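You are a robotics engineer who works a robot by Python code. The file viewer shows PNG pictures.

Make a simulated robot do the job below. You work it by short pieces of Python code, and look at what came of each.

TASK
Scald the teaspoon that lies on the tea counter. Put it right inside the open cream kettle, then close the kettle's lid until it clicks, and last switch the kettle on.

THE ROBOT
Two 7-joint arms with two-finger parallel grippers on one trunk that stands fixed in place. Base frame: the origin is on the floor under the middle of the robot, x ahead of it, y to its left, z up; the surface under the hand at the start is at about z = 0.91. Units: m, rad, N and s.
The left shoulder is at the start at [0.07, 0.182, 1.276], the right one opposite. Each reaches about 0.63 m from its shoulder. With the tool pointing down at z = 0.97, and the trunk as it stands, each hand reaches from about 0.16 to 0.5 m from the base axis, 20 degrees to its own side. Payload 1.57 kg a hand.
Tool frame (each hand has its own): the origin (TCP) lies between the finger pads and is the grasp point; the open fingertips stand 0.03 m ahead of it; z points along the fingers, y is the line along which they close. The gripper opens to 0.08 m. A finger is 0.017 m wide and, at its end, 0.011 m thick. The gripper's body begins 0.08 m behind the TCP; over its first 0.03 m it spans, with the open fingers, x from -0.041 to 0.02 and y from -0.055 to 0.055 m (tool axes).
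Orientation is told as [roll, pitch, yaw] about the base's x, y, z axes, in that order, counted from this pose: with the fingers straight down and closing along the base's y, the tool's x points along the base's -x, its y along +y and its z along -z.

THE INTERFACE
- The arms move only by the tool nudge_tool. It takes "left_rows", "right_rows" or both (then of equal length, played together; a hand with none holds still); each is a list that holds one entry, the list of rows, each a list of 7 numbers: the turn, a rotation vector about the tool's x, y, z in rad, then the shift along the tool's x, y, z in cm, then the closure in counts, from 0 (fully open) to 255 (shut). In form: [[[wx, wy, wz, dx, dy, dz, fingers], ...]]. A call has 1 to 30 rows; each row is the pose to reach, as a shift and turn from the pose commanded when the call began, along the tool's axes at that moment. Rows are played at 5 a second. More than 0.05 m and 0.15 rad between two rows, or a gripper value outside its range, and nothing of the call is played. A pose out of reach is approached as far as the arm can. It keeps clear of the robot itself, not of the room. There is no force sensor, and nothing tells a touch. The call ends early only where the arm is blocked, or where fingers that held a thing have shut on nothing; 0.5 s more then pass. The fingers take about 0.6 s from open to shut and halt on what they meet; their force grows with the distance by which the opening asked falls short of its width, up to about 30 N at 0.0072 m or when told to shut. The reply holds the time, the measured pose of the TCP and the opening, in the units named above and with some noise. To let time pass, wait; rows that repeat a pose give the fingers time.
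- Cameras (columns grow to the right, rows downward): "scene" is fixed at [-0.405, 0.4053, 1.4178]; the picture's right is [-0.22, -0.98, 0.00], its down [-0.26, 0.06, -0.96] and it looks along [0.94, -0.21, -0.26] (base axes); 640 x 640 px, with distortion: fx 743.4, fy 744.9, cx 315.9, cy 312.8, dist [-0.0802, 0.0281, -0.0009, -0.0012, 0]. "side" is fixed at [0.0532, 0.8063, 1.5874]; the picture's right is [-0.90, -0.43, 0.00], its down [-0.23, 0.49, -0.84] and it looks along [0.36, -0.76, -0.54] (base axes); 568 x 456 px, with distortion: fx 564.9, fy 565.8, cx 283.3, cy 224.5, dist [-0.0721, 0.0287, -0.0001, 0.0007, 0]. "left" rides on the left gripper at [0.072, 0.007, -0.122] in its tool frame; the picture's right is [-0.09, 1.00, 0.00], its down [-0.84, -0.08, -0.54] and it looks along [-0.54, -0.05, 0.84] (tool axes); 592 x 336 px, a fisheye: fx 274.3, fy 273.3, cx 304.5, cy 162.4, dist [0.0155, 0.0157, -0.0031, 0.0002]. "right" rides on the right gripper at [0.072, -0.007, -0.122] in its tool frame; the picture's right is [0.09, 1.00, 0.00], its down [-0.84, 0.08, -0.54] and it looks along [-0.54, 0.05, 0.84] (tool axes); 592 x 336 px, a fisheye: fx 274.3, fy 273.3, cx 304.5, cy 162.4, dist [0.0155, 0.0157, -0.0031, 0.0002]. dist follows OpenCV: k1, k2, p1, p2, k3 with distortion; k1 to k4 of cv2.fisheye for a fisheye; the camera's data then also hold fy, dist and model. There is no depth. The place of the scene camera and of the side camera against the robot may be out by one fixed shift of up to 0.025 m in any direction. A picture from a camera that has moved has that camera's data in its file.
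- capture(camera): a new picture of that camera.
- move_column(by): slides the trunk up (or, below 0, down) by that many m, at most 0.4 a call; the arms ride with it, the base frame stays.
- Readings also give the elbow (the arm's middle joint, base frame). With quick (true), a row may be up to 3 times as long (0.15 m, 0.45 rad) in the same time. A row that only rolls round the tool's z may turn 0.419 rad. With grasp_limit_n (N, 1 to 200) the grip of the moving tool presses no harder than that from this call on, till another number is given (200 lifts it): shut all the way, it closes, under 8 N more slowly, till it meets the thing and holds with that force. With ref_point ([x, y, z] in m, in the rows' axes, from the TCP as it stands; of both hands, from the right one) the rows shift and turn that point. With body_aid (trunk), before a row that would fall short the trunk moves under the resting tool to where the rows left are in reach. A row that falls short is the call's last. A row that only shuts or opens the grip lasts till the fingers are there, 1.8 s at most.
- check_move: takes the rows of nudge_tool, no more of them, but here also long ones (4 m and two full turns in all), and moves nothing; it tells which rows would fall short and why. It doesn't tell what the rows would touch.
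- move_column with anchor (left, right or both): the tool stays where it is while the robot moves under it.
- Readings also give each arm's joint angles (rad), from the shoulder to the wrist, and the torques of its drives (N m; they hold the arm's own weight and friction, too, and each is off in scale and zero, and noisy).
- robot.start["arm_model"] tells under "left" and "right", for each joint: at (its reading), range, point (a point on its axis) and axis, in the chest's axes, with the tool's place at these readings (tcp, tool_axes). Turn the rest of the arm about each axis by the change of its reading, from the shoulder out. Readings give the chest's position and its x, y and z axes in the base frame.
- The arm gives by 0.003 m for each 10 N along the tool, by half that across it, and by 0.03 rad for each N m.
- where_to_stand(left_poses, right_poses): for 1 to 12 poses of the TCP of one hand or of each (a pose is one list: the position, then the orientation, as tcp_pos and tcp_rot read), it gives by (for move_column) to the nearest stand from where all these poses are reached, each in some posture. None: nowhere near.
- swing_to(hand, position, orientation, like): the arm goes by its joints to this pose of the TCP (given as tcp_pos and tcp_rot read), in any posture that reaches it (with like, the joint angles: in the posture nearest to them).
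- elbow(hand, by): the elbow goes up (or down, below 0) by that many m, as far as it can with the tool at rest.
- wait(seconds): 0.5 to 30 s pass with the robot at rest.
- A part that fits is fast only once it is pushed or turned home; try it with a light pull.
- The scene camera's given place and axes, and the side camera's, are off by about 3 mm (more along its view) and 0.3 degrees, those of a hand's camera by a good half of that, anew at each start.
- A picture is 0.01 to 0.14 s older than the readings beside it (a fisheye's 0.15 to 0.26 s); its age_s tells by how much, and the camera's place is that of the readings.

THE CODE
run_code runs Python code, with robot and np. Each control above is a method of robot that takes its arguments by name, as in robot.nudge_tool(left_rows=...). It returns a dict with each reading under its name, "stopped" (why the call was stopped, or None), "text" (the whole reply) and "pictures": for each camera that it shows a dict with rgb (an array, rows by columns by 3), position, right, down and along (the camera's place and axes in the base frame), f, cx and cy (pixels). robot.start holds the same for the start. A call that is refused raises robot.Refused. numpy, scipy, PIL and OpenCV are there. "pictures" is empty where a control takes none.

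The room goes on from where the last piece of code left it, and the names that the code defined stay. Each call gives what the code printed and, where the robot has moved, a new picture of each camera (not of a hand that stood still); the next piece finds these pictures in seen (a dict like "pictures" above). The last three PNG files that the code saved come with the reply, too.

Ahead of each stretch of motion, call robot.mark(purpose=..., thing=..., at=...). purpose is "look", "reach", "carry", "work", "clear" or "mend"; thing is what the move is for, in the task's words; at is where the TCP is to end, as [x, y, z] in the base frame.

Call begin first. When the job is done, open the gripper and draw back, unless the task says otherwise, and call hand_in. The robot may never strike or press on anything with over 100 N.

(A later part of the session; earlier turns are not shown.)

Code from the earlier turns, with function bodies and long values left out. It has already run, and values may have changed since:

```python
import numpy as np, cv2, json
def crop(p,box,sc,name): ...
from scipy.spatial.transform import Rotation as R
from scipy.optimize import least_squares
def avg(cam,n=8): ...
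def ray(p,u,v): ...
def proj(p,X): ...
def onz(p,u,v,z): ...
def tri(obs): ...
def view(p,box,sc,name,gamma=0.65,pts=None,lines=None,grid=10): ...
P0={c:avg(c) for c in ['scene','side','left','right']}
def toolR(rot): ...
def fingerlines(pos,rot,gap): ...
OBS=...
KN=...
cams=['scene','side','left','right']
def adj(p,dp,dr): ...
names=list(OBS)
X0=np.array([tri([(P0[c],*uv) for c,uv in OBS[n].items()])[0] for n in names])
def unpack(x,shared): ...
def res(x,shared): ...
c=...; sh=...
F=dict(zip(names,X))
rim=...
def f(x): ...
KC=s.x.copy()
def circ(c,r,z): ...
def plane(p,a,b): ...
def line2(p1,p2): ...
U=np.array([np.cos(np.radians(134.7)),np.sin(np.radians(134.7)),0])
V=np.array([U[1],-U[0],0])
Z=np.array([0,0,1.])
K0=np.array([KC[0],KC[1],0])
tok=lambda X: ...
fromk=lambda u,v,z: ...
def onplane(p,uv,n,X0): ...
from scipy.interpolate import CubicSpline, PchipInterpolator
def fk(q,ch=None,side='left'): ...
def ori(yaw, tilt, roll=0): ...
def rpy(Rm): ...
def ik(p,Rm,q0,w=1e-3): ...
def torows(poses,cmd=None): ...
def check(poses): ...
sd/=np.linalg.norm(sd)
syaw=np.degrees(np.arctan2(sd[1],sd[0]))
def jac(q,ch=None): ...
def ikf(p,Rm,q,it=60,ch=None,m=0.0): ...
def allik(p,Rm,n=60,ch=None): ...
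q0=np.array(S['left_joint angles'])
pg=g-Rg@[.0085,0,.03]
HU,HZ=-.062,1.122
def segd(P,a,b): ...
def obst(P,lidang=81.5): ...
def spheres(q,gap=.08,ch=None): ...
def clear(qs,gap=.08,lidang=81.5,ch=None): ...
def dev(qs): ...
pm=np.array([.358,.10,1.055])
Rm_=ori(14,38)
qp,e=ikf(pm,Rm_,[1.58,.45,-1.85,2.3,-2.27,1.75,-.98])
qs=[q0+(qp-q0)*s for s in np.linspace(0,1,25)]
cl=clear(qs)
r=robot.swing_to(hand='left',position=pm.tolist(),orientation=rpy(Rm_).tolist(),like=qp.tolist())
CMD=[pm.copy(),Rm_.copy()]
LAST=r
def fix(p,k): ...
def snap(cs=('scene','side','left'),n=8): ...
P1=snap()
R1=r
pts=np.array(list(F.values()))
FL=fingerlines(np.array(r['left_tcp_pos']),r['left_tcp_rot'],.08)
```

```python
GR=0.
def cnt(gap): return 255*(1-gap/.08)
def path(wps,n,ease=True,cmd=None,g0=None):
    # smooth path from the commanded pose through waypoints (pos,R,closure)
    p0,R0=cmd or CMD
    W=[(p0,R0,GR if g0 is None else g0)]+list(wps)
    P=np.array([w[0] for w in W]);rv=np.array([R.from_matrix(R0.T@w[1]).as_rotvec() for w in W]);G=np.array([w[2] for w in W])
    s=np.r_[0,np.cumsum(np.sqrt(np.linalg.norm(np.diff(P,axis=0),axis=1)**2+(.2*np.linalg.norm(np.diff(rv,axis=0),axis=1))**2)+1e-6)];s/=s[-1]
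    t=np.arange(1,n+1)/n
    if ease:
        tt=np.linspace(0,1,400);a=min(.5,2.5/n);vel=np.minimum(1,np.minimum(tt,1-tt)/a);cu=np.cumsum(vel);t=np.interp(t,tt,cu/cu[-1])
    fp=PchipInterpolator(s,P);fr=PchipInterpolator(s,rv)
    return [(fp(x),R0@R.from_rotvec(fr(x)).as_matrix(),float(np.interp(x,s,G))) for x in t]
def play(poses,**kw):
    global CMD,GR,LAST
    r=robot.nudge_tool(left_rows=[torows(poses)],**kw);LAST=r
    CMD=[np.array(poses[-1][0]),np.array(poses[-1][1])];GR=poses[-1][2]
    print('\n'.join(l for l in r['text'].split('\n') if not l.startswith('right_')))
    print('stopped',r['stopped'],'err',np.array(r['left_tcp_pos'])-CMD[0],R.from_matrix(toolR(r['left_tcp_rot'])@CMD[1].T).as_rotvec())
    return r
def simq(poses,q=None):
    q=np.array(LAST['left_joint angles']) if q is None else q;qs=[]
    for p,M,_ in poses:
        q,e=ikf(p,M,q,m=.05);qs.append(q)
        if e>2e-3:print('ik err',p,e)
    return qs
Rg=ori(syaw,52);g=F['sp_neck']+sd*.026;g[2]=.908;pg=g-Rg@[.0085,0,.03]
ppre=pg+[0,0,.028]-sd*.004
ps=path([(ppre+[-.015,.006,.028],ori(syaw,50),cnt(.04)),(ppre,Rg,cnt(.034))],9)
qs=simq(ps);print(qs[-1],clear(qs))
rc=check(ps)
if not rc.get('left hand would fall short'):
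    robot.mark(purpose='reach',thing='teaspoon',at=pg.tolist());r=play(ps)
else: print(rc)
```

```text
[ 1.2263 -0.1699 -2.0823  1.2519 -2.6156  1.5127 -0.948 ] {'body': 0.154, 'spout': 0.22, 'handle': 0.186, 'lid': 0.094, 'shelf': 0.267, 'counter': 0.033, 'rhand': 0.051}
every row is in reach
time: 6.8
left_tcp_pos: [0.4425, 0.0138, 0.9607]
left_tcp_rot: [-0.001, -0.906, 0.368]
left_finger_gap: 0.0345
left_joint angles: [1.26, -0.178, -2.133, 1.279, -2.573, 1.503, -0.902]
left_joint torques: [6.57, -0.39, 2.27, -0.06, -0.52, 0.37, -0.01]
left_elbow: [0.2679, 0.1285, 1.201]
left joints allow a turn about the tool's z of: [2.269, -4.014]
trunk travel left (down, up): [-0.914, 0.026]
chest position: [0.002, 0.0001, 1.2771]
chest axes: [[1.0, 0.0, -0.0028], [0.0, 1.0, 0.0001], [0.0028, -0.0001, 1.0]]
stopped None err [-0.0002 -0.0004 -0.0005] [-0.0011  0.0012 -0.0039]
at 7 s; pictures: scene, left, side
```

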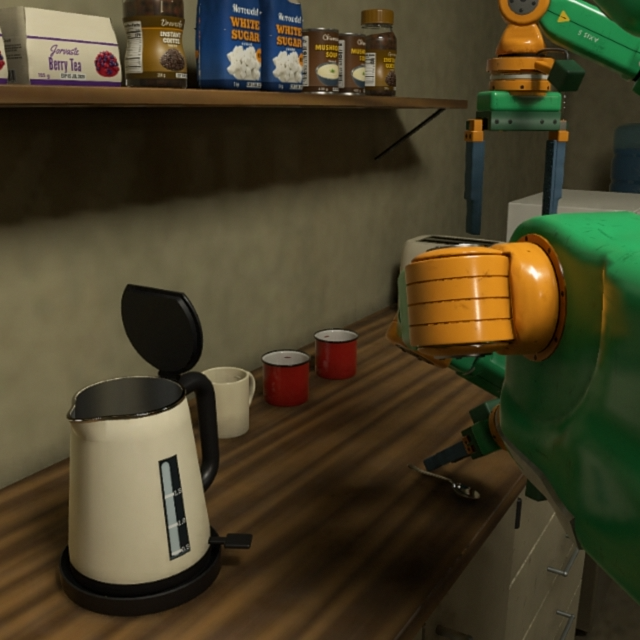

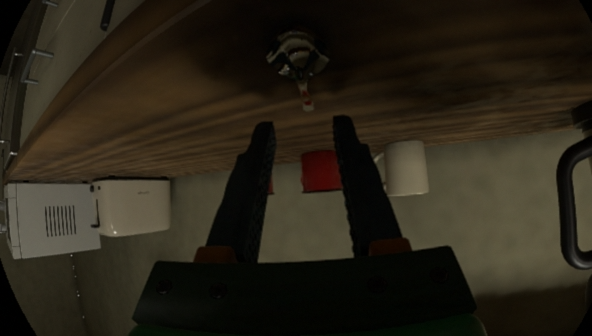

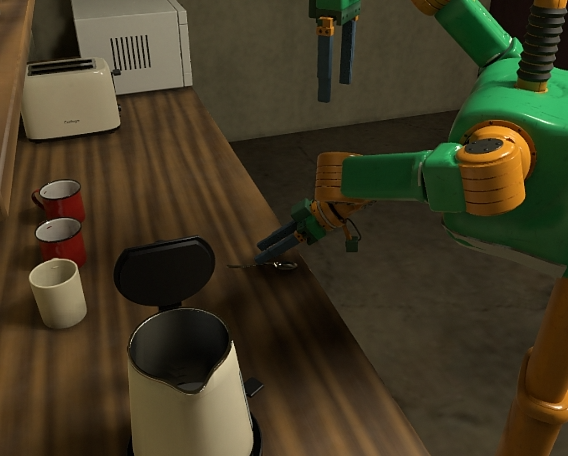

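```python
P2=snap();R2=r
FL=fingerlines(np.array(r['left_tcp_pos']),r['left_tcp_rot'],r['left_finger_gap'])
view(P2['left'],(240,15,380,160),7,'a.png',gamma=.45,pts=pts,lines=FL)
view(P2['side'],(215,190,375,290),6,'b.png',gamma=.5,pts=pts,lines=FL)
view(P2['scene'],(395,420,515,510),8,'c.png',gamma=.5,pts=pts,lines=FL)
print(P2['left']['position'])
```

```text
[ 0.3101 -0.029   0.9796]
at 7 s; pictures: a.png, b.png, c.png
```

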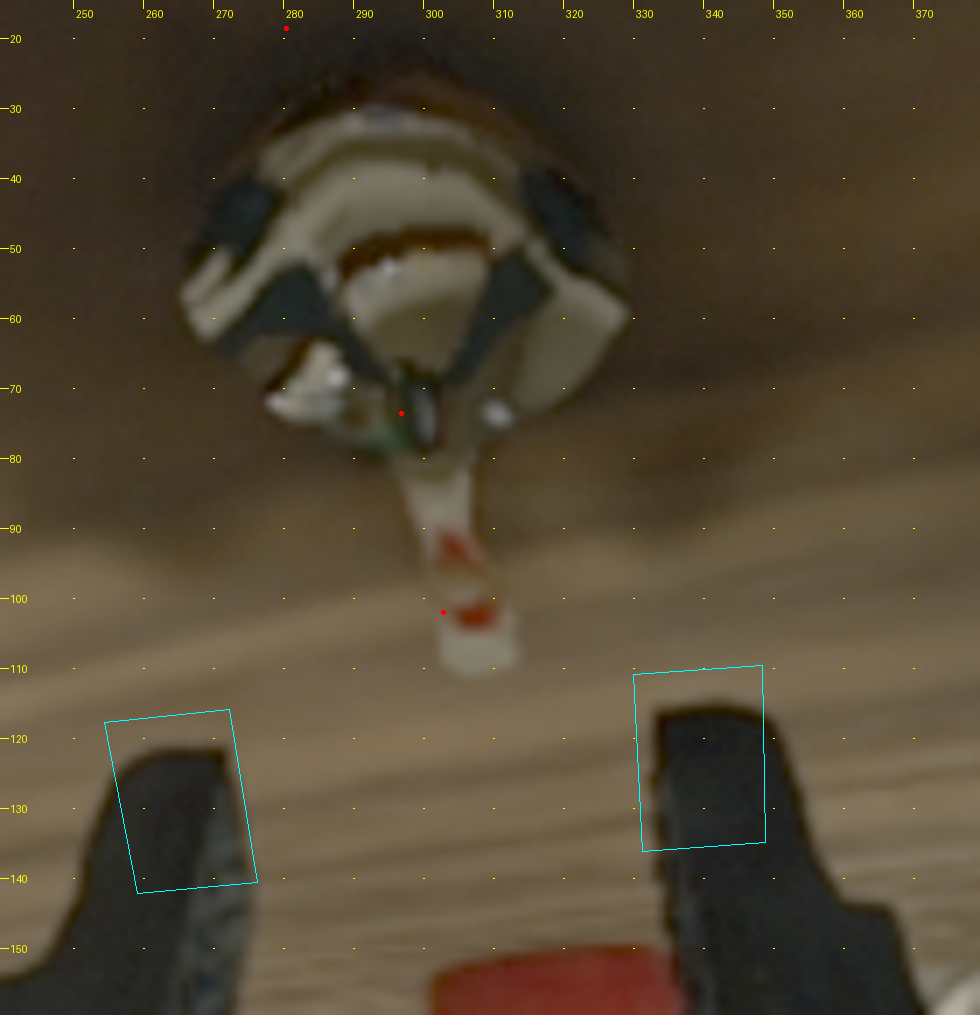

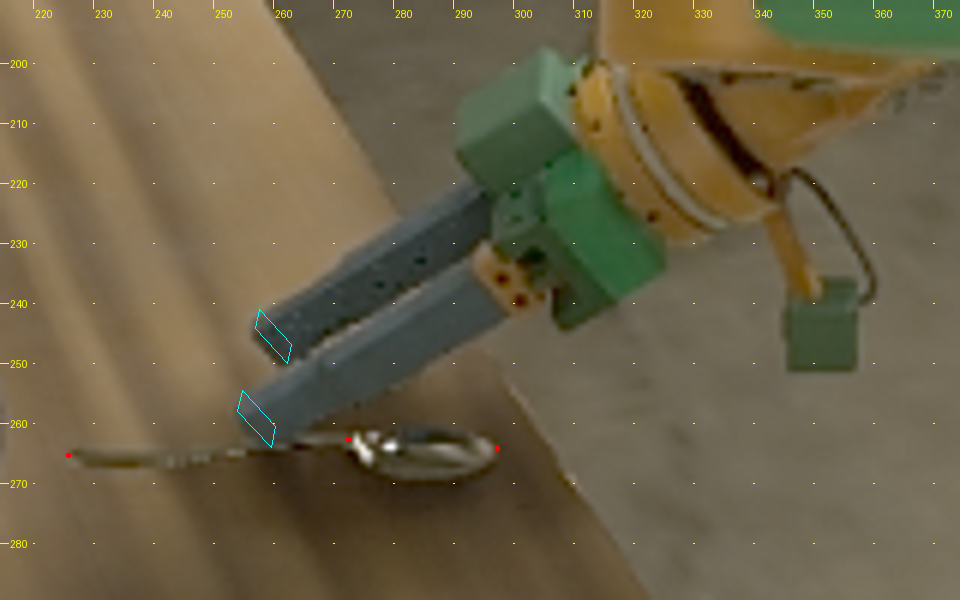

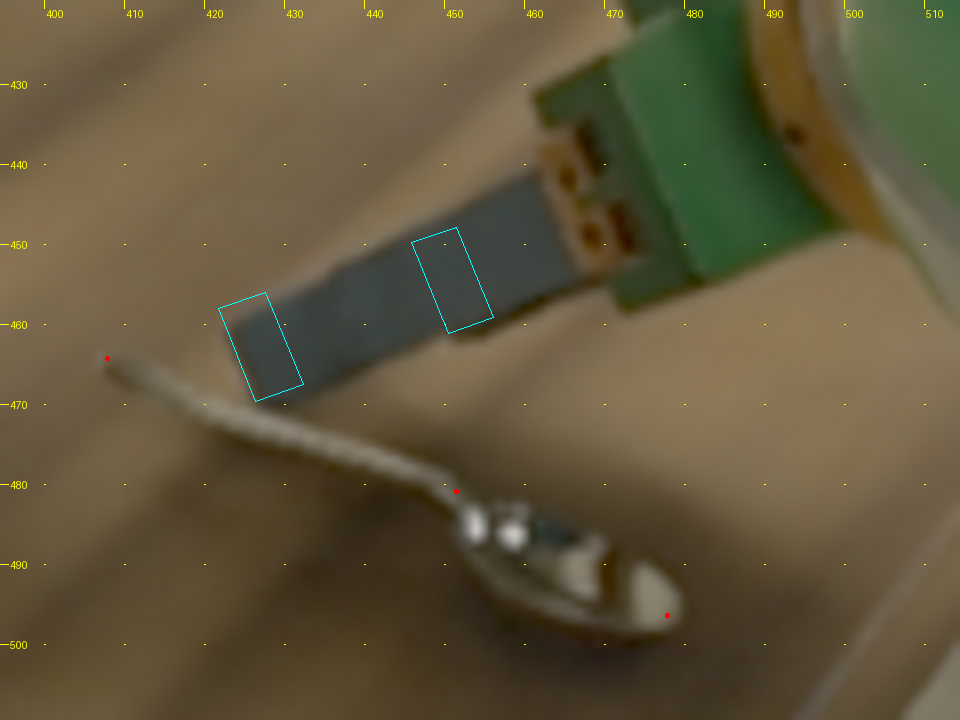

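```python
RAW={'scene':P0['scene'],'side':P0['side'],'right':P0['right'],'left':P0['left'],'l1':P1['left'],'l2':P2['left']}
OB={k:dict(v) for k,v in OBS.items()}
OB['sp_end'].update(l1=(233.7,96),l2=(308.3,111))
OB['sp_tip'].update(l1=(168.3,25.8),l2=(293,29),scene=(479.5,495.5))
OB['sp_neck'].update(l1=(195.5,59),l2=(301.3,80.5))
OB['swFO'].update(l1=(522,38));OB['swNO'].update(l1=(542.5,25));OB['swNI'].update(l1=(552,38))
Rt2=toolR(R2['left_tcp_rot']);pt2=np.array(R2['left_tcp_pos']);Rt1=toolR(R1['left_tcp_rot']);pt1=np.array(R1['left_tcp_pos'])
KN2=KN+[('l2',pt2+Rt2@[.008,-.0175,.0295],(271.3,121.3)),('l2',pt2+Rt2@[.008,.0175,.0295],(333,115.7)),
 ('scene',pt2+Rt2@[0,.028,.0295],(424.8,465)),('side',pt2+Rt2@[0,.028,.0295],(256.7,260.8)),('scene',pt1+Rt1@[0,.051,.0295],(373,440.5))]
def adjc(p,dp,dr):
    B=np.array([p['right'],p['down'],p['along']]).T;return adj(p,B@dp,B@dr)
def unpack2(x):
    sh=x[:3];c=x[3:27].reshape(4,6);e=x[27:45].reshape(3,6);X=x[45:].reshape(-1,3)
    C={'scene':adj(RAW['scene'],sh+c[0,:3],c[0,3:]),'side':adj(RAW['side'],sh+c[1,:3],c[1,3:]),'right':adjc(RAW['right'],c[3,:3],c[3,3:])}
    for i,k in enumerate(['left','l1','l2']):C[k]=adjc(RAW[k],c[2,:3]+e[i,:3],c[2,3:]+e[i,3:])
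    return sh,c,e,X,C
def res2(x):
    sh,c,e,X,C=unpack2(x);r=[sh/.015,(e[:,:3]/.0006).ravel(),(e[:,3:]/.002).ravel()]
    for i in range(4):
        k=1 if i<2 else .6;r+=[c[i,:3]/(.0025*k),c[i,3:]/(.005*k)]
    for n,Xi in zip(names,X):
        for k,uv in OB[n].items(): r.append((proj(C[k],Xi)[0]-uv)/(1.5 if k=='l2' else .7))
    for k,Xi,uv in KN2: r.append((proj(C[k],Xi)[0]-uv)/.8)
    return np.concatenate(r)
s2=least_squares(res2,np.r_[np.zeros(45),X0.ravel()],loss='soft_l1');sh2,c2,e2,X2,C2=unpack2(s2.x)
print(s2.cost,sh2,c2,e2,sep='\n')
for n,Xi in zip(names,X2): print(n,Xi.round(4),[tuple((proj(C2[k],Xi)[0]-uv).round(1).tolist()) for k,uv in OB[n].items()])
print([(proj(C2[k],Xi)[0]-uv).round(1) for k,Xi,uv in KN2])
def ortho(p,z,cx,cy,h=.06,n=120):
    a=np.linspace(-h,h,n);xx,yy=np.meshgrid(a,a);Xs=np.array([cx,cy,z])+xx.reshape(-1,1)*U+yy.reshape(-1,1)*V
    uv=proj(p,Xs).astype(np.float32).reshape(n,n,2)
    im=np.log(cv2.remap(p['rgbf'].mean(2).astype(np.float32),uv[...,0],uv[...,1],cv2.INTER_LINEAR)+3)
    return cv2.GaussianBlur(im,(0,0),2)-cv2.GaussianBlur(im,(0,0),9)
for a,b in [('l1','l2'),('right','l2'),('right','l1'),('side','l2'),('scene','side'),('side','l1')]:
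    for cx,cy in [(.42,.13),(.57,-.05)]:
        zs=np.arange(.895,.92,.0005);sc=[np.corrcoef(ortho(C2[a],z,cx,cy).ravel(),ortho(C2[b],z,cx,cy).ravel())[0,1] for z in zs]
        print(a,b,cx,cy,zs[np.argmax(sc)].round(4),round(max(sc),3))
F2=dict(zip(names,X2))
sd=F2['sp_end']-F2['sp_tip'];sd[2]=0;sd/=np.linalg.norm(sd);syaw=np.degrees(np.arctan2(sd[1],sd[0]));sn=np.cross(Z,sd);print(syaw,(F2['sp_neck']-F2['sp_tip'])@sn)
for uv in [(228,265.3),(235,266),(245,265.5),(252,264.3),(260,263.3),(268,262.6)]:
    Xp=onplane(C2['side'],uv,sn,F2['sp_neck']);print(((Xp-F2['sp_neck'])@sd).round(4),Xp[2].round(4))
for uv in [(410,465),(420,470.3),(430,473.3),(440,476),(447,478.5)]:
    Xp=onplane(C2['scene'],uv,sn,F2['sp_neck']);print(((Xp-F2['sp_neck'])@sd).round(4),Xp[2].round(4))
```

```text
27.525701806997965
[-0.0125 -0.0045 -0.0076]
[[ 0.0004  0.0002 -0.0005 -0.0012 -0.0012 -0.0028]
 [-0.0006 -0.0003  0.0003 -0.0019  0.0052  0.0042]
 [-0.0004 -0.0021 -0.0002 -0.0002  0.002   0.0006]
 [ 0.0012  0.0012  0.0015 -0.003   0.0009  0.0014]]
[[ 0.0001  0.0002 -0.0001 -0.0019  0.0009 -0.0002]
 [ 0.0001 -0.0003 -0.0001  0.0007  0.0001  0.0006]
 [-0.0003 -0.0002  0.0002  0.0007 -0.0003 -0.0001]]
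sp_end [0.523  0.0481 0.91  ] [(0.7, -0.4), (0.1, 0.1), (1.0, 0.2), (0.5, 0.2), (-0.1, 0.1), (0.0, -2.6)]
sp_tip [ 0.3919 -0.0035  0.9213] [(-1.5, 0.5), (0.8, -1.0), (0.4, 0.0), (0.1, -0.4), (-1.0, 0.8)]
sp_neck [0.4378 0.0146 0.9216] [(0.3, 0.3), (-0.6, -0.0), (-0.1, -0.3), (-0.2, 0.5), (0.1, -0.1), (0.4, 0.4)]
lidA [0.409  0.4271 1.2265] [(0.1, 0.1), (-0.5, -0.5), (0.1, -1.6)]
lidB [0.3513 0.3703 1.2263] [(-0.0, 0.4), (0.4, 0.0), (0.2, 1.2)]
gTL [0.2869 0.4055 1.0685] [(-0.1, -0.2), (-0.5, -0.3), (0.2, 0.1)]
gTR [0.2982 0.387  1.0693] [(-0.3, -0.3), (-0.5, -0.4), (-0.1, -0.1)]
gBL [0.2762 0.4004 0.9585] [(0.1, 0.1), (0.4, 0.2), (-0.2, -0.0)]
gBR [0.2889 0.3788 0.9596] [(-0.3, -0.2), (-0.3, -0.2), (-0.2, -0.2)]
swFO [0.326  0.3066 0.9471] [(0.3, 0.2), (-0.1, -0.0), (0.1, 0.7), (0.2, -0.0)]
swNO [0.3031 0.3131 0.9478] [(-0.1, 0.0), (0.2, 0.1), (-0.2, -0.1), (-0.1, 0.2)]
swNI [0.31   0.3399 0.9483] [(0.1, -0.6), (0.1, 0.7), (-0.1, -0.1)]
spout [0.2913 0.4876 1.1194] [(0.1, 0.9), (0.3, -0.2), (1.0, 0.3), (0.1, 2.0)]
hA [0.3996 0.3982 1.1258] [(0.2, -0.3), (-0.0, 0.5)]
hB [0.3817 0.377  1.1249] [(-0.2, 0.3), (0.0, -0.4)]
[array([-0.9,  0. ]), array([-0.2, -0.1]), array([-0. ,  0.4]), array([ 0.3, -0.1]), array([ 1.2, -0.5]), array([-1.7,  0.1]), array([ 0.5, -0.1]), array([-0.1,  0.3]), array([-1.3, -0.5])]
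l1 l2 0.42 0.13 0.91 0.311
l1 l2 0.57 -0.05 0.909 0.527
right l2 0.42 0.13 0.9095 0.696
right l2 0.57 -0.05 0.909 0.515
right l1 0.42 0.13 0.911 0.386
right l1 0.57 -0.05 0.9085 0.989
side l2 0.42 0.13 0.9095 0.616
side l2 0.57 -0.05 0.9085 0.5
scene side 0.42 0.13 0.908 0.85
scene side 0.57 -0.05 0.907 0.455
side l1 0.42 0.13 0.909 0.317
side l1 0.57 -0.05 0.907 0.451
21.467478352798256 6.6123811538786325e-06
0.0878 0.9098
0.0739 0.9089
0.054 0.9114
0.0401 0.9152
0.0243 0.9186
0.0086 0.9212
0.0866 0.9106
0.0647 0.9112
0.0438 0.9153
0.0235 0.9197
0.0096 0.9217
at 7 s; pictures: none, as the robot has not moved
```

```python
def fix(p,k):
    if k in('scene','side'):
        i=cams.index(k);return adj(p,c2[i,:3]+sh2,c2[i,3:])
    i=cams.index(k);return adjc(p,c2[i,:3],c2[i,3:])
Rg=ori(syaw,52);g=F2['sp_neck']+sd*.024;g[2]=.9115;pg=g-Rg@[.0085,0,.03]
ps=path([(pg,Rg,cnt(.028))],5)+[(pg,Rg,cnt(.028)),(pg,Rg,255)]
robot.mark(purpose='reach',thing='teaspoon',at=pg.tolist());r=play(ps)
P3=snap();R3=r
pts=np.array(list(F2.values()))
FL=fingerlines(np.array(r['left_tcp_pos']),r['left_tcp_rot'],r['left_finger_gap'])
view(P3['left'],(240,45,380,190),7,'a.png',gamma=.45,pts=pts,lines=FL)
view(P3['side'],(215,200,375,300),6,'b.png',gamma=.5,pts=pts,lines=FL)
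view(P3['scene'],(395,430,515,520),8,'c.png',gamma=.5,pts=pts,lines=FL)
```

```text
time: 8.5
left_tcp_pos: [0.4448, 0.017, 0.9369]
left_tcp_rot: [0.006, -0.908, 0.376]
left_finger_gap: 0.0053
left_joint angles: [1.178, -0.213, -2.175, 1.141, -2.602, 1.435, -0.897]
left_joint torques: [5.98, -1.34, 1.99, -0.12, -0.48, 0.34, -0.02]
left_elbow: [0.2609, 0.1181, 1.1834]
left joints allow a turn about the tool's z of: [2.269, -4.014]
trunk travel left (down, up): [-0.914, 0.026]
chest position: [0.0019, 0.0001, 1.2771]
chest axes: [[1.0, 0.0, -0.0027], [0.0, 1.0, 0.0001], [0.0027, -0.0001, 1.0]]
stopped None err [0.0018 0.0004 0.0002] [0.0036 0.001  0.0061]
at 9 s; pictures: scene, left, side, a.png, b.png, c.png
```

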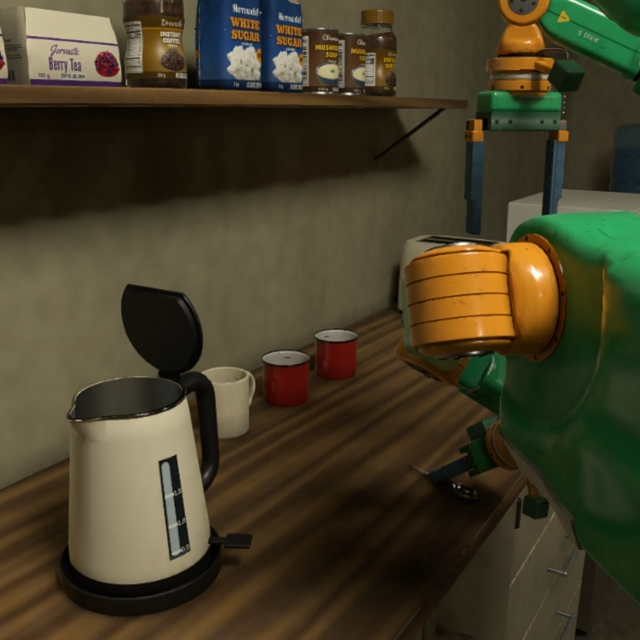

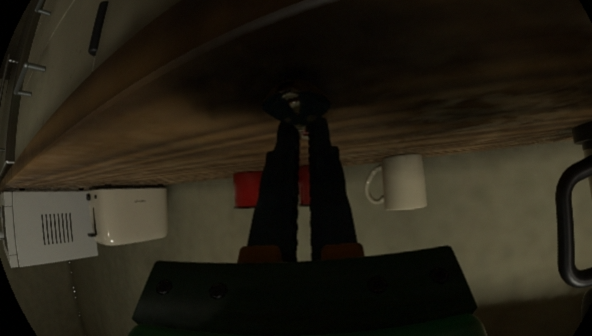

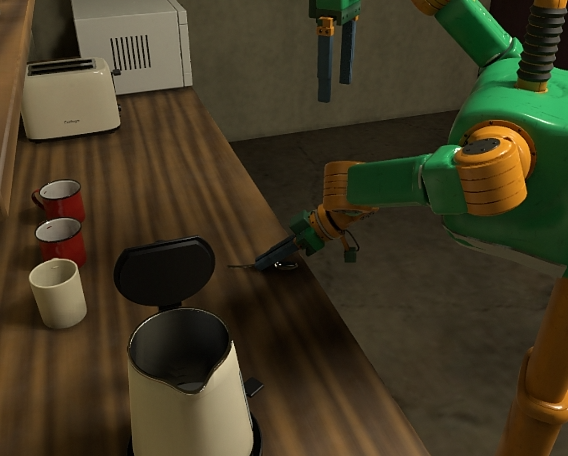

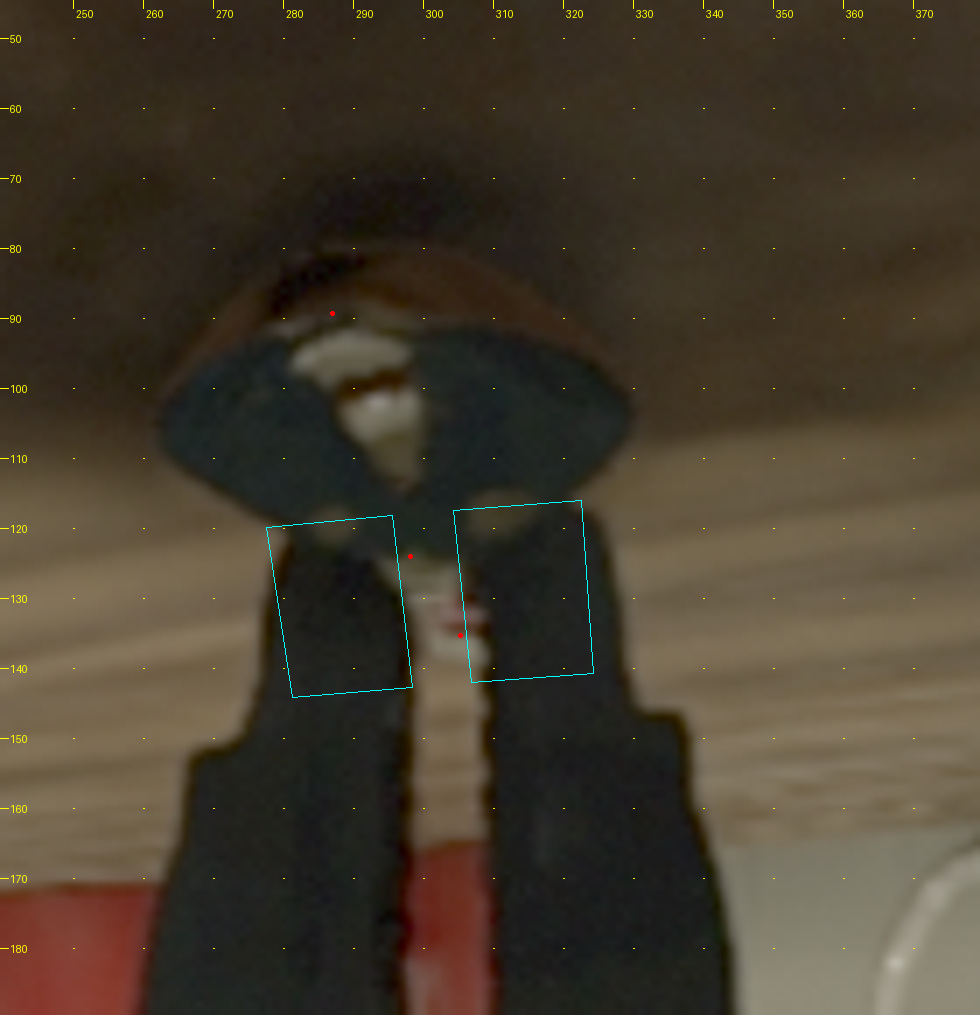

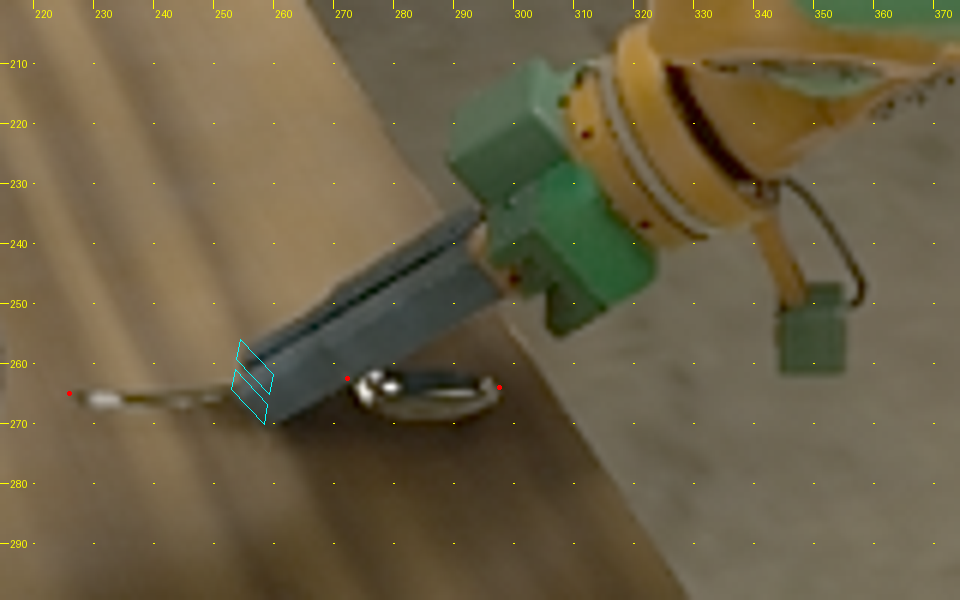

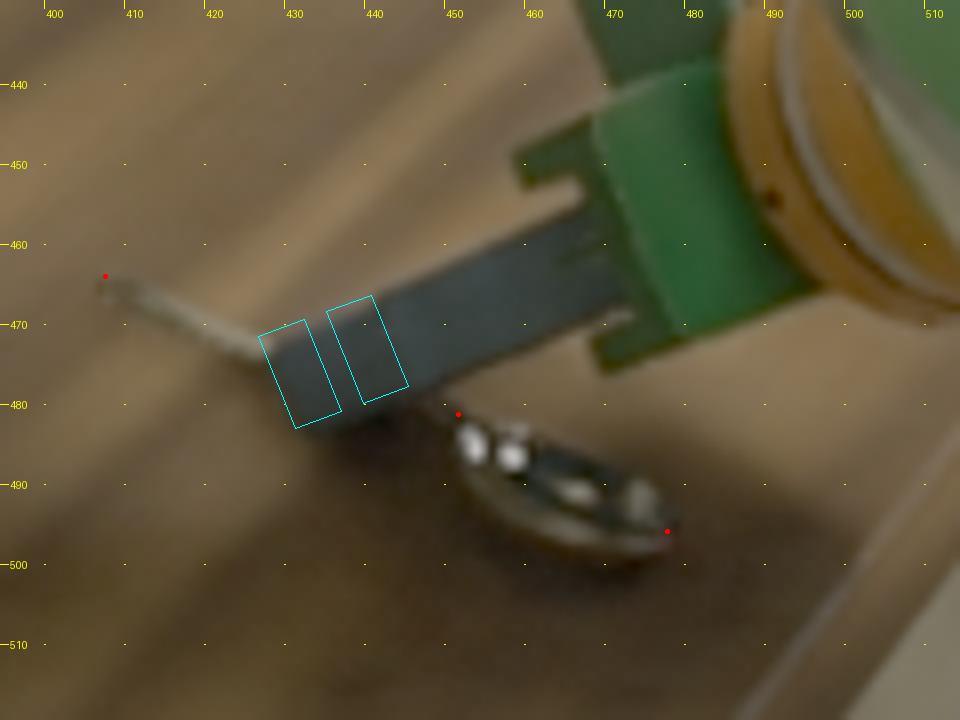

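```python
C=C2
s=least_squares(lambda x:[np.hypot(*(onz(C2[k],u,v,x[2])[:2]-x[:2]))-x[3] for k in rim for u,v in rim[k]],KC);KC=s.x;print(KC);K0=np.array([KC[0],KC[1],0])
for n in ('lidA','lidB','hA','hB','spout'):print(n,tok(F2[n]))
HU,HZ=-.062,1.124
bm=(F2['sp_tip']+F2['sp_neck'])/2
SPw=np.array([F2['sp_end'],(F2['sp_end']+F2['sp_neck'])/2,F2['sp_neck'],bm+sn*.015,bm-sn*.015,bm-Z*.011,F2['sp_tip'],F2['sp_tip']+sd*.008+sn*.011,F2['sp_tip']+sd*.008-sn*.011,F2['sp_tip']+sd*.008-Z*.008])
SP=(SPw-pg)@Rg;print(SP)
def spclear(poses):
    out={}
    for p,M,_ in poses:
        for k,d in obst(SP@M.T+p).items():out[k]=round(float(min(out.get(k,9),d.min())),3)
    return out
pover=fromk(.012,-.02,1.218);Rover=ori(45,6)
carry=path([(pg+[-.005,.002,.04],ori(syaw,51),255),(np.array([.385,.09,1.055]),ori(25,42),255),(np.array([.315,.21,1.15]),ori(34,26),255),(np.array([.28,.33,1.22]),ori(43,15),255),(fromk(.012,-.07,1.228),ori(45,10),255),(pover,Rover,255)],22)
qs=simq(carry);print(clear(qs,.006),spclear(carry))
for (p,M,_),q in zip(carry,qs):print(p,tok(p).round(3),q.round(2),fk(q)[2][3].round(2),clear([q],.006)['rhand'])
pin=fromk(.011,.012,1.056);Rin=ori(45,-2)
ins=path([(fromk(.011,.0,1.15),ori(45,0),255),(fromk(.011,.008,1.10),Rin,255),(pin,Rin,255)],8,cmd=[pover,Rover])
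q2=simq(ins,qs[-1])
for ps_,q in zip(ins,q2):print(tok(ps_[0]),q.round(2),clear([q],.006),spclear([ps_])['body'])
print(np.array([tok(x) for x in SP@Rin.T+pin]))
rc=check(carry+ins)
```

```text
[0.3475 0.4318 1.1193 0.0579]
lidA [-0.0466  0.0404  1.2265]
lidB [-0.0464 -0.0406  1.2263]
hA [-0.0605  0.0134  1.1258]
hB [-0.063  -0.0143  1.1249]
spout [ 0.0792 -0.0007  1.1194]
[[-0.0319 -0.      0.0842]
 [-0.0083 -0.      0.0445]
 [ 0.0153  0.      0.0048]
 [ 0.0306  0.015  -0.0145]
 [ 0.0306 -0.015  -0.0145]
 [ 0.0393 -0.     -0.0077]
 [ 0.0459 -0.     -0.0338]
 [ 0.041   0.011  -0.0275]
 [ 0.041  -0.011  -0.0275]
 [ 0.0473 -0.     -0.0226]]
ik err [0.3164 0.2066 1.1477] 0.004874134795774989
ik err [0.28   0.3308 1.2202] 0.02018135375607536
ik err [0.2827 0.3611 1.2254] 0.05451689558316588
ik err [0.289  0.3901 1.228 ] 0.04810253950318232
{'body': 0.073, 'spout': 0.078, 'handle': 0.095, 'lid': 0.024, 'shelf': 0.102, 'counter': 0.016, 'rhand': 0.025} {'body': 0.03, 'spout': 0.051, 'handle': 0.072, 'lid': 0.029, 'shelf': 0.238, 'counter': 0.012, 'rhand': 0.18}
[0.4425 0.0167 0.9438] [-0.362 -0.224  0.944] [ 1.2  -0.21 -2.16  1.17 -2.59  1.45 -0.9 ] [0.26 0.12 1.19] 0.085
[0.4403 0.0176 0.9636] [-0.36  -0.225  0.964] [ 1.27 -0.17 -2.12  1.3  -2.56  1.51 -0.91] [0.27 0.13 1.2 ] 0.077
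[0.4343 0.0216 0.9885] [-0.353 -0.227  0.989] [ 1.36 -0.11 -2.07  1.46 -2.5   1.58 -0.91] [0.28 0.14 1.22] 0.066
[0.4222 0.0364 1.0101] [-0.334 -0.225  1.01 ] [ 1.44 -0.01 -2.02  1.65 -2.45  1.65 -0.89] [0.29 0.16 1.24] 0.055
[0.4066 0.0581 1.0292] [-0.307 -0.221  1.029] [ 1.5   0.1  -1.97  1.85 -2.38  1.71 -0.86] [0.29 0.19 1.25] 0.048
[0.3909 0.0812 1.0473] [-0.28  -0.216  1.047] [ 1.56  0.23 -1.92  2.03 -2.31  1.76 -0.85] [0.29 0.21 1.27] 0.041
[0.3775 0.1012 1.0653] [-0.256 -0.211  1.065] [ 1.61  0.34 -1.87  2.16 -2.23  1.79 -0.85] [0.28 0.24 1.28] 0.033
[0.3642 0.1211 1.0828] [-0.233 -0.207  1.083] [ 1.67  0.45 -1.81  2.27 -2.13  1.81 -0.86] [0.28 0.26 1.29] 0.025
[0.351  0.1416 1.0997] [-0.209 -0.202  1.1  ] [ 1.72  0.58 -1.74  2.36 -2.01  1.81 -0.89] [0.26 0.28 1.3 ] 0.025
[0.3383 0.1626 1.1161] [-0.185 -0.196  1.116] [ 1.78  0.71 -1.67  2.43 -1.89  1.81 -0.94] [0.25 0.31 1.31] 0.034
[0.3266 0.1842 1.132 ] [-0.161 -0.189  1.132] [ 1.84  0.85 -1.61  2.46 -1.76  1.81 -1.02] [0.23 0.33 1.32] 0.049
[0.3164 0.2066 1.1477] [-0.138 -0.181  1.148] [ 1.9   0.99 -1.56  2.46 -1.65  1.82 -1.13] [0.2  0.35 1.32] 0.068
[0.3069 0.2296 1.164 ] [-0.115 -0.171  1.164] [ 1.96  1.12 -1.51  2.45 -1.54  1.85 -1.24] [0.18 0.37 1.32] 0.092
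[0.2971 0.2535 1.1814] [-0.091 -0.161  1.181] [ 2.02  1.23 -1.46  2.4  -1.45  1.91 -1.36] [0.15 0.38 1.32] 0.116
[0.2885 0.2783 1.1979] [-0.068 -0.15   1.198] [ 2.17  1.33 -1.54  2.32 -1.39  1.96 -1.49] [0.13 0.39 1.32] 0.141
[0.2823 0.304  1.2115] [-0.045 -0.136  1.212] [ 2.65  1.38 -2.    2.21 -1.34  1.95 -1.64] [0.11 0.39 1.33] 0.168
[0.28   0.3308 1.2202] [-0.024 -0.119  1.22 ] [ 2.92  1.38 -2.29  2.08 -1.35  1.96 -1.78] [0.1  0.39 1.33] 0.192
[0.2827 0.3611 1.2254] [-0.005 -0.096  1.225] [ 2.92  1.36 -2.35  1.88 -1.39  1.96 -1.95] [0.1  0.39 1.33] 0.211
[0.289  0.3901 1.228 ] [ 0.012 -0.071  1.228] [ 2.92  1.34 -2.4   1.67 -1.43  1.96 -2.14] [0.1  0.39 1.34] 0.211
[0.3041 0.4115 1.2248] [ 0.016 -0.045  1.225] [ 2.88  1.32 -2.42  1.51 -1.44  1.94 -2.28] [0.1  0.39 1.34] 0.211
[0.3195 0.4229 1.2199] [ 0.013 -0.026  1.22 ] [ 2.77  1.23 -2.43  1.35 -1.4   1.86 -2.38] [0.12 0.38 1.35] 0.211
[0.3249 0.4263 1.218 ] [ 0.012 -0.02   1.218] [ 2.73  1.2  -2.44  1.29 -1.38  1.83 -2.42] [0.12 0.38 1.35] 0.211
[ 0.0119 -0.0179  1.2124] [ 2.71  1.2  -2.44  1.27 -1.37  1.82 -2.43] {'body': 0.068, 'spout': 0.073, 'handle': 0.09, 'lid': 0.029, 'shelf': 0.097, 'counter': 0.277, 'rhand': 0.211} 0.034
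[ 0.0115 -0.0121  1.1957] [ 2.63  1.19 -2.45  1.22 -1.35  1.77 -2.47] {'body': 0.055, 'spout': 0.059, 'handle': 0.076, 'lid': 0.029, 'shelf': 0.085, 'counter': 0.26, 'rhand': 0.211} 0.029
[ 0.0111 -0.0043  1.1686] [ 2.51  1.18 -2.46  1.14 -1.3   1.69 -2.52] {'body': 0.036, 'spout': 0.039, 'handle': 0.056, 'lid': 0.022, 'shelf': 0.074, 'counter': 0.233, 'rhand': 0.211} 0.029
[0.011  0.0021 1.1394] [ 2.38  1.16 -2.47  1.08 -1.25  1.61 -2.57] {'body': 0.026, 'spout': 0.023, 'handle': 0.043, 'lid': 0.004, 'shelf': 0.075, 'counter': 0.203, 'rhand': 0.211} 0.029
[0.011  0.0069 1.1092] [ 2.25  1.15 -2.47  1.02 -1.2   1.52 -2.62] {'body': 0.025, 'spout': 0.014, 'handle': 0.041, 'lid': 0.005, 'shelf': 0.088, 'counter': 0.173, 'rhand': 0.211} 0.021
[0.011  0.0101 1.0804] [ 2.14  1.15 -2.47  1.   -1.16  1.43 -2.64] {'body': 0.023, 'spout': 0.015, 'handle': 0.041, 'lid': 0.006, 'shelf': 0.109, 'counter': 0.144, 'rhand': 0.211} 0.02
[0.011  0.0116 1.062 ] [ 2.07  1.14 -2.46  0.99 -1.14  1.36 -2.65] {'body': 0.021, 'spout': 0.016, 'handle': 0.039, 'lid': 0.008, 'shelf': 0.124, 'counter': 0.126, 'rhand': 0.211} 0.023
[0.011 0.012 1.056] [ 2.04  1.14 -2.46  0.98 -1.13  1.34 -2.66] {'body': 0.015, 'spout': 0.015, 'handle': 0.034, 'lid': 0.009, 'shelf': 0.129, 'counter': 0.12, 'rhand': 0.211} 0.025
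[[ 0.0111  0.0409  0.9708]
 [ 0.011   0.0187  1.0112]
 [ 0.0109 -0.0034  1.0517]
 [ 0.0258 -0.0181  1.0716]
 [-0.0042 -0.018   1.0716]
 [ 0.0108 -0.027   1.0651]
 [ 0.0108 -0.0327  1.0914]
 [ 0.0218 -0.028   1.085 ]
 [-0.0002 -0.0279  1.085 ]
 [ 0.0108 -0.0345  1.0803]]
left hand would fall short: row 18, 19 (row 18: joint 1, 6 at its end (1 is at the shoulder); short by 0.011 m and 0.017 rad; another posture of the arm reaches the last pose; with body_aid the robot looks for a place from which the rows are in reach)
at 9 s; pictures: scene, side
```

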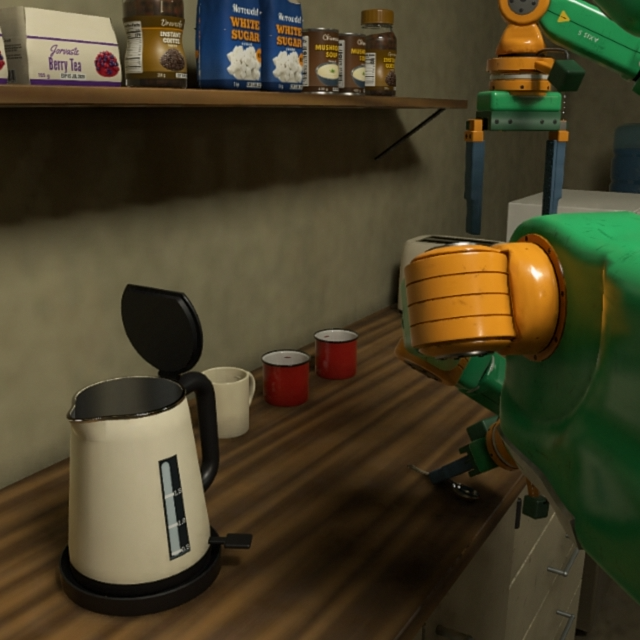

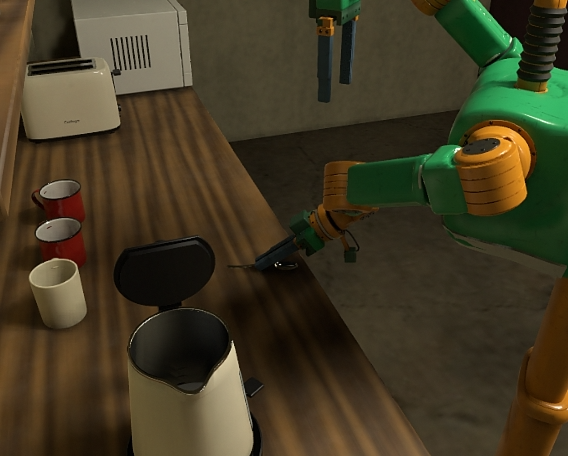

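```python
def lean(M,a): return R.from_rotvec(-V*np.radians(a)).as_matrix()@M   # wrist toward the spout by a
print(tok(-lean(ori(45,0),5)[:,2]+K0))
Rover=lean(ori(45,24),3);pover=fromk(.008,.02,1.15)-Rover@SP[0]
carry=path([(pg+[-.005,.002,.04],ori(syaw,51),255),(np.array([.40,.09,1.035]),ori(24,44),255),(np.array([.345,.21,1.115]),ori(30,32),255),(np.array([.305,.32,1.185]),lean(ori(38,27),3),255),(fromk(.006,-.085,1.217),lean(ori(44,26),4),255),(pover,Rover,255)],20)
qs=simq(carry);print(clear(qs,.006),spclear(carry))
for (p,M,_),q in zip(carry,qs):print(p,tok(p).round(3),q.round(2),fk(q)[2][3].round(2),clear([q],.006)['rhand'],clear([q],.006)['lid'],spclear([(p,M,0)])['lid'],spclear([(p,M,0)])['body'])
Rin=lean(ori(45,-1),5);pin=fromk(.008,.010,1.057)
ins=path([(fromk(.011,-.016,1.165),lean(ori(45,11),5),255),(fromk(.011,.004,1.11),lean(ori(45,2),5),255),(pin,Rin,255)],10,cmd=[pover,Rover])
q2=simq(ins,qs[-1])
for ps_,q in zip(ins,q2):print(tok(ps_[0]),q.round(2),clear([q],.006),spclear([ps_])['body'])
rc=check(carry+ins)
```

```text
[0.0872 0.     0.9962]
ik err [0.3426 0.2161 1.119 ] 0.008744685207795453
ik err [0.3332 0.2409 1.1351] 0.019127175522646526
ik err [0.3243 0.266  1.1514] 0.012045539619200935
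{'body': 0.057, 'spout': 0.081, 'handle': 0.096, 'lid': 0.026, 'shelf': 0.17, 'counter': 0.016, 'rhand': 0.038} {'body': 0.019, 'spout': 0.062, 'handle': 0.038, 'lid': 0.014, 'shelf': 0.262, 'counter': 0.012, 'rhand': 0.21}
[0.4425 0.0167 0.9441] [-0.362 -0.224  0.944] [ 1.21 -0.2  -2.16  1.18 -2.59  1.45 -0.9 ] [0.26 0.12 1.19] 0.085 0.198 0.402 0.332
[0.4402 0.0176 0.9644] [-0.36  -0.225  0.964] [ 1.28 -0.17 -2.12  1.3  -2.55  1.51 -0.91] [0.27 0.13 1.2 ] 0.077 0.189 0.39 0.332
[0.4342 0.0228 0.9881] [-0.352 -0.226  0.988] [ 1.36 -0.11 -2.07  1.46 -2.51  1.58 -0.91] [0.28 0.14 1.22] 0.067 0.176 0.373 0.328
[0.4227 0.0435 1.0069] [-0.329 -0.22   1.007] [ 1.44  0.01 -2.03  1.67 -2.46  1.64 -0.88] [0.29 0.17 1.24] 0.06 0.153 0.346 0.307
[0.409  0.0715 1.0233] [-0.299 -0.21   1.023] [ 1.5   0.16 -2.    1.88 -2.41  1.68 -0.86] [0.29 0.2  1.25] 0.056 0.128 0.313 0.276
[0.3967 0.0966 1.0399] [-0.273 -0.201  1.04 ] [ 1.56  0.29 -1.97  2.05 -2.35  1.71 -0.86] [0.29 0.23 1.27] 0.051 0.11 0.283 0.249
[0.3854 0.1199 1.0563] [-0.248 -0.193  1.056] [ 1.63  0.42 -1.93  2.18 -2.28  1.72 -0.88] [0.28 0.25 1.28] 0.042 0.098 0.255 0.223
[0.3741 0.1435 1.0721] [-0.224 -0.184  1.072] [ 1.69  0.56 -1.9   2.29 -2.2   1.71 -0.92] [0.27 0.28 1.29] 0.038 0.094 0.225 0.198
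[0.3632 0.1675 1.0876] [-0.199 -0.175  1.088] [ 1.75  0.7  -1.86  2.37 -2.11  1.7  -0.99] [0.25 0.31 1.3 ] 0.042 0.097 0.196 0.172
[0.3526 0.1917 1.1032] [-0.174 -0.165  1.103] [ 1.82  0.86 -1.83  2.43 -2.02  1.69 -1.07] [0.23 0.33 1.31] 0.055 0.109 0.166 0.146
[0.3426 0.2161 1.119 ] [-0.15  -0.155  1.119] [ 1.91  1.01 -1.8   2.46 -1.92  1.68 -1.18] [0.2  0.36 1.32] 0.071 0.105 0.135 0.12
[0.3332 0.2409 1.1351] [-0.126 -0.144  1.135] [ 2.    1.15 -1.78  2.46 -1.83  1.69 -1.32] [0.17 0.37 1.32] 0.093 0.088 0.105 0.095
[0.3243 0.266  1.1514] [-0.102 -0.133  1.151] [ 2.08  1.31 -1.75  2.46 -1.75  1.72 -1.45] [0.14 0.39 1.31] 0.12 0.07 0.074 0.07
[0.3155 0.2912 1.1674] [-0.077 -0.122  1.167] [ 2.15  1.44 -1.71  2.45 -1.69  1.77 -1.58] [0.11 0.4  1.3 ] 0.148 0.05 0.044 0.044
[0.3063 0.3164 1.1829] [-0.053 -0.11   1.183] [ 2.2   1.54 -1.66  2.39 -1.64  1.84 -1.71] [0.09 0.4  1.29] 0.174 0.035 0.02 0.019
[0.2947 0.3416 1.2004] [-0.027 -0.101  1.2  ] [ 2.26  1.61 -1.61  2.31 -1.61  1.92 -1.81] [0.08 0.4  1.28] 0.2 0.026 0.014 0.021
[0.2841 0.3667 1.2153] [-0.002 -0.091  1.215] [ 1.77  1.66 -1.05  2.22 -1.59  1.96 -1.9 ] [0.07 0.4  1.29] 0.211 0.029 0.039 0.046
[0.2886 0.3901 1.2168] [ 0.012 -0.071  1.217] [ 1.75  1.67 -1.06  2.1  -1.64  1.95 -2.02] [0.07 0.4  1.29] 0.211 0.033 0.052 0.058
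[0.3033 0.4045 1.215 ] [ 0.012 -0.051  1.215] [ 1.73  1.62 -1.08  1.98 -1.69  1.93 -2.09] [0.08 0.4  1.29] 0.211 0.031 0.049 0.052
[0.309  0.4091 1.2138] [ 0.011 -0.043  1.214] [ 1.72  1.6  -1.09  1.94 -1.71  1.93 -2.12] [0.08 0.4  1.29] 0.211 0.03 0.044 0.047
[ 0.011  -0.0412  1.2107] [ 1.72  1.59 -1.1   1.91 -1.71  1.92 -2.13] {'body': 0.064, 'spout': 0.078, 'handle': 0.093, 'lid': 0.03, 'shelf': 0.167, 'counter': 0.276, 'rhand': 0.211} 0.043
[ 0.011  -0.0349  1.2009] [ 1.7   1.58 -1.12  1.83 -1.7   1.89 -2.18] {'body': 0.055, 'spout': 0.068, 'handle': 0.084, 'lid': 0.031, 'shelf': 0.159, 'counter': 0.266, 'rhand': 0.211} 0.034
[ 0.011  -0.0255  1.1845] [ 1.66  1.55 -1.15  1.7  -1.68  1.85 -2.25] {'body': 0.043, 'spout': 0.054, 'handle': 0.069, 'lid': 0.032, 'shelf': 0.143, 'counter': 0.249, 'rhand': 0.211} 0.028
[ 0.011  -0.0164  1.1659] [ 1.62  1.51 -1.19  1.57 -1.66  1.81 -2.32] {'body': 0.033, 'spout': 0.04, 'handle': 0.055, 'lid': 0.025, 'shelf': 0.123, 'counter': 0.23, 'rhand': 0.211} 0.028
[ 0.0113 -0.0074  1.1459] [ 1.58  1.46 -1.23  1.42 -1.64  1.78 -2.4 ] {'body': 0.027, 'spout': 0.028, 'handle': 0.044, 'lid': 0.011, 'shelf': 0.107, 'counter': 0.209, 'rhand': 0.211} 0.027
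[0.0116 0.0006 1.1242] [ 1.54  1.4  -1.26  1.28 -1.63  1.74 -2.49] {'body': 0.026, 'spout': 0.016, 'handle': 0.039, 'lid': 0.014, 'shelf': 0.099, 'counter': 0.188, 'rhand': 0.211} 0.019
[0.0104 0.0054 1.1012] [ 1.49  1.36 -1.29  1.18 -1.6   1.68 -2.54] {'body': 0.025, 'spout': 0.015, 'handle': 0.039, 'lid': 0.015, 'shelf': 0.103, 'counter': 0.164, 'rhand': 0.211} 0.013
[0.0091 0.0084 1.0777] [ 1.43  1.32 -1.32  1.1  -1.58  1.62 -2.58] {'body': 0.023, 'spout': 0.015, 'handle': 0.04, 'lid': 0.015, 'shelf': 0.116, 'counter': 0.141, 'rhand': 0.211} 0.018
[0.0083 0.0097 1.0622] [ 1.39  1.3  -1.34  1.06 -1.56  1.57 -2.61] {'body': 0.018, 'spout': 0.015, 'handle': 0.041, 'lid': 0.017, 'shelf': 0.127, 'counter': 0.125, 'rhand': 0.211} 0.021
[0.008 0.01  1.057] [ 1.37  1.3  -1.34  1.05 -1.55  1.55 -2.61] {'body': 0.013, 'spout': 0.014, 'handle': 0.04, 'lid': 0.017, 'shelf': 0.131, 'counter': 0.12, 'rhand': 0.211} 0.022
every row is in reach
at 9 s; pictures: scene, side
```

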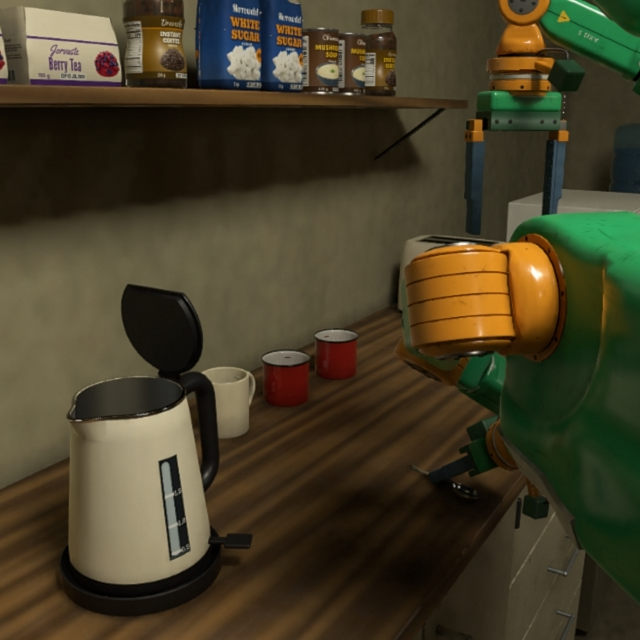

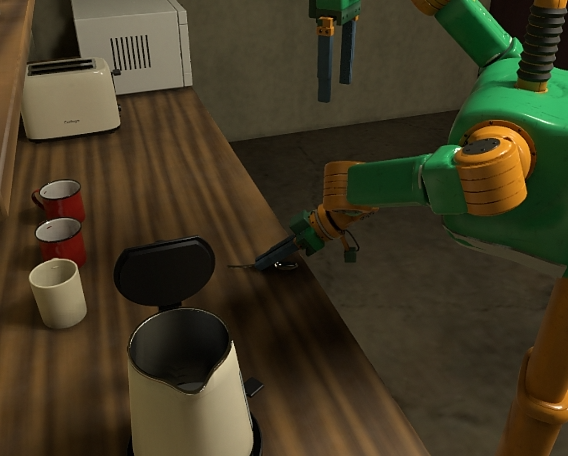

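```python
Rover=lean(ori(45,17),4);pover=fromk(.008,.02,1.145)-Rover@SP[0];print(tok(pover))
for y1,t1,y2,t2 in [(25,22,30,18),(20,24,25,20),(30,20,38,18),(22,18,32,17)]:
    carry=path([(pg+[-.005,.002,.04],ori(syaw,51),255),(np.array([.395,.09,1.035]),ori(22,42),255),(np.array([.33,.21,1.11]),ori(23,27),255),(fromk(-.045,-.12,1.178),lean(ori(y1,t1),3),255),(fromk(.012,-.085,1.208),lean(ori(y2,t2),4),255),(pover,Rover,255)],22)
    qs=np.array(simq(carry));print(y1,t1,y2,t2,clear(qs,.006),spclear(carry),qs.max(0),qs[-1]);rc=check(carry)
```

```text
[ 0.0127 -0.0351  1.216 ]
ik err [0.3346 0.1994 1.1033] 0.01951570611787612
ik err [0.3248 0.2227 1.1182] 0.0346785155292575
ik err [0.3157 0.2465 1.1344] 0.03439991633590346
ik err [0.3073 0.2708 1.1509] 0.015309454729001318
25 22 30 18 {'body': 0.055, 'spout': 0.079, 'handle': 0.097, 'lid': 0.032, 'shelf': 0.146, 'counter': 0.016, 'rhand': 0.042} {'body': 0.008, 'spout': 0.058, 'handle': 0.048, 'lid': 0.021, 'shelf': 0.255, 'counter': 0.012, 'rhand': 0.214} [ 2.6663  1.7012 -0.7247  2.4633 -1.5131  1.9571 -0.8771] [ 2.6535  1.5102 -2.0429  1.713  -1.6404  1.9384 -2.2173]
left hand would fall short: row 13 (row 13: joint 4 at its end (1 is at the shoulder); short by 0.031 m and 0.017 rad; another posture of the arm reaches the last pose; with body_aid the robot looks for a place from which the rows are in reach)
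ik err [0.3323 0.2046 1.1066] 0.02278477797833156
ik err [0.3225 0.2286 1.1222] 0.04180636733848207
ik err [0.3133 0.2532 1.139 ] 0.043297498489946275
ik err [0.3049 0.2783 1.1558] 0.021170555114806984
20 24 25 20 {'body': 0.055, 'spout': 0.079, 'handle': 0.097, 'lid': 0.032, 'shelf': 0.146, 'counter': 0.016, 'rhand': 0.042} {'body': 0.016, 'spout': 0.059, 'handle': 0.048, 'lid': 0.019, 'shelf': 0.255, 'counter': 0.012, 'rhand': 0.214} [ 2.602   1.7487 -0.9992  2.4633 -1.525   1.9571 -0.8767] [ 2.5898  1.512  -1.9754  1.713  -1.6441  1.9429 -2.2176]
left hand would fall short: row 12, 13, 14 (row 12: joint 4 at its end (1 is at the shoulder); short by 0.021 m and 0.0 rad; another posture of the arm reaches the last pose; with body_aid the robot looks for a place from which the rows are in reach)
ik err [0.3366 0.1951 1.1007] 0.018054033067219286
ik err [0.3268 0.2176 1.1149] 0.030481525552876122
ik err [0.318  0.2405 1.1303] 0.026243615186377613
ik err [0.3097 0.2636 1.1461] 0.0053356742834409715
30 20 38 18 {'body': 0.056, 'spout': 0.079, 'handle': 0.097, 'lid': 0.032, 'shelf': 0.146, 'counter': 0.016, 'rhand': 0.043} {'body': 0.009, 'spout': 0.055, 'handle': 0.048, 'lid': 0.027, 'shelf': 0.255, 'counter': 0.012, 'rhand': 0.214} [ 2.2871  1.8143  0.1145  2.4633 -1.4643  1.9571 -0.8776] [ 0.3064  1.8143  0.1145  1.7132 -1.4643  1.7171 -2.2214]
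every row is in reach
ik err [0.3343 0.2002 1.1038] 0.02309588096404204
ik err [0.3245 0.2234 1.1187] 0.029096317669528592
ik err [0.3155 0.2472 1.1349] 0.013860937338327332
22 18 32 17 {'body': 0.055, 'spout': 0.079, 'handle': 0.097, 'lid': 0.032, 'shelf': 0.146, 'counter': 0.016, 'rhand': 0.043} {'body': 0.008, 'spout': 0.057, 'handle': 0.049, 'lid': 0.025, 'shelf': 0.255, 'counter': 0.012, 'rhand': 0.215} [ 2.2883  1.8114  0.1187  2.4633 -1.4668  1.9571 -0.8771] [ 0.3049  1.8114  0.1187  1.7132 -1.4668  1.7204 -2.221 ]
every row is in reach
at 9 s; pictures: scene, side
```

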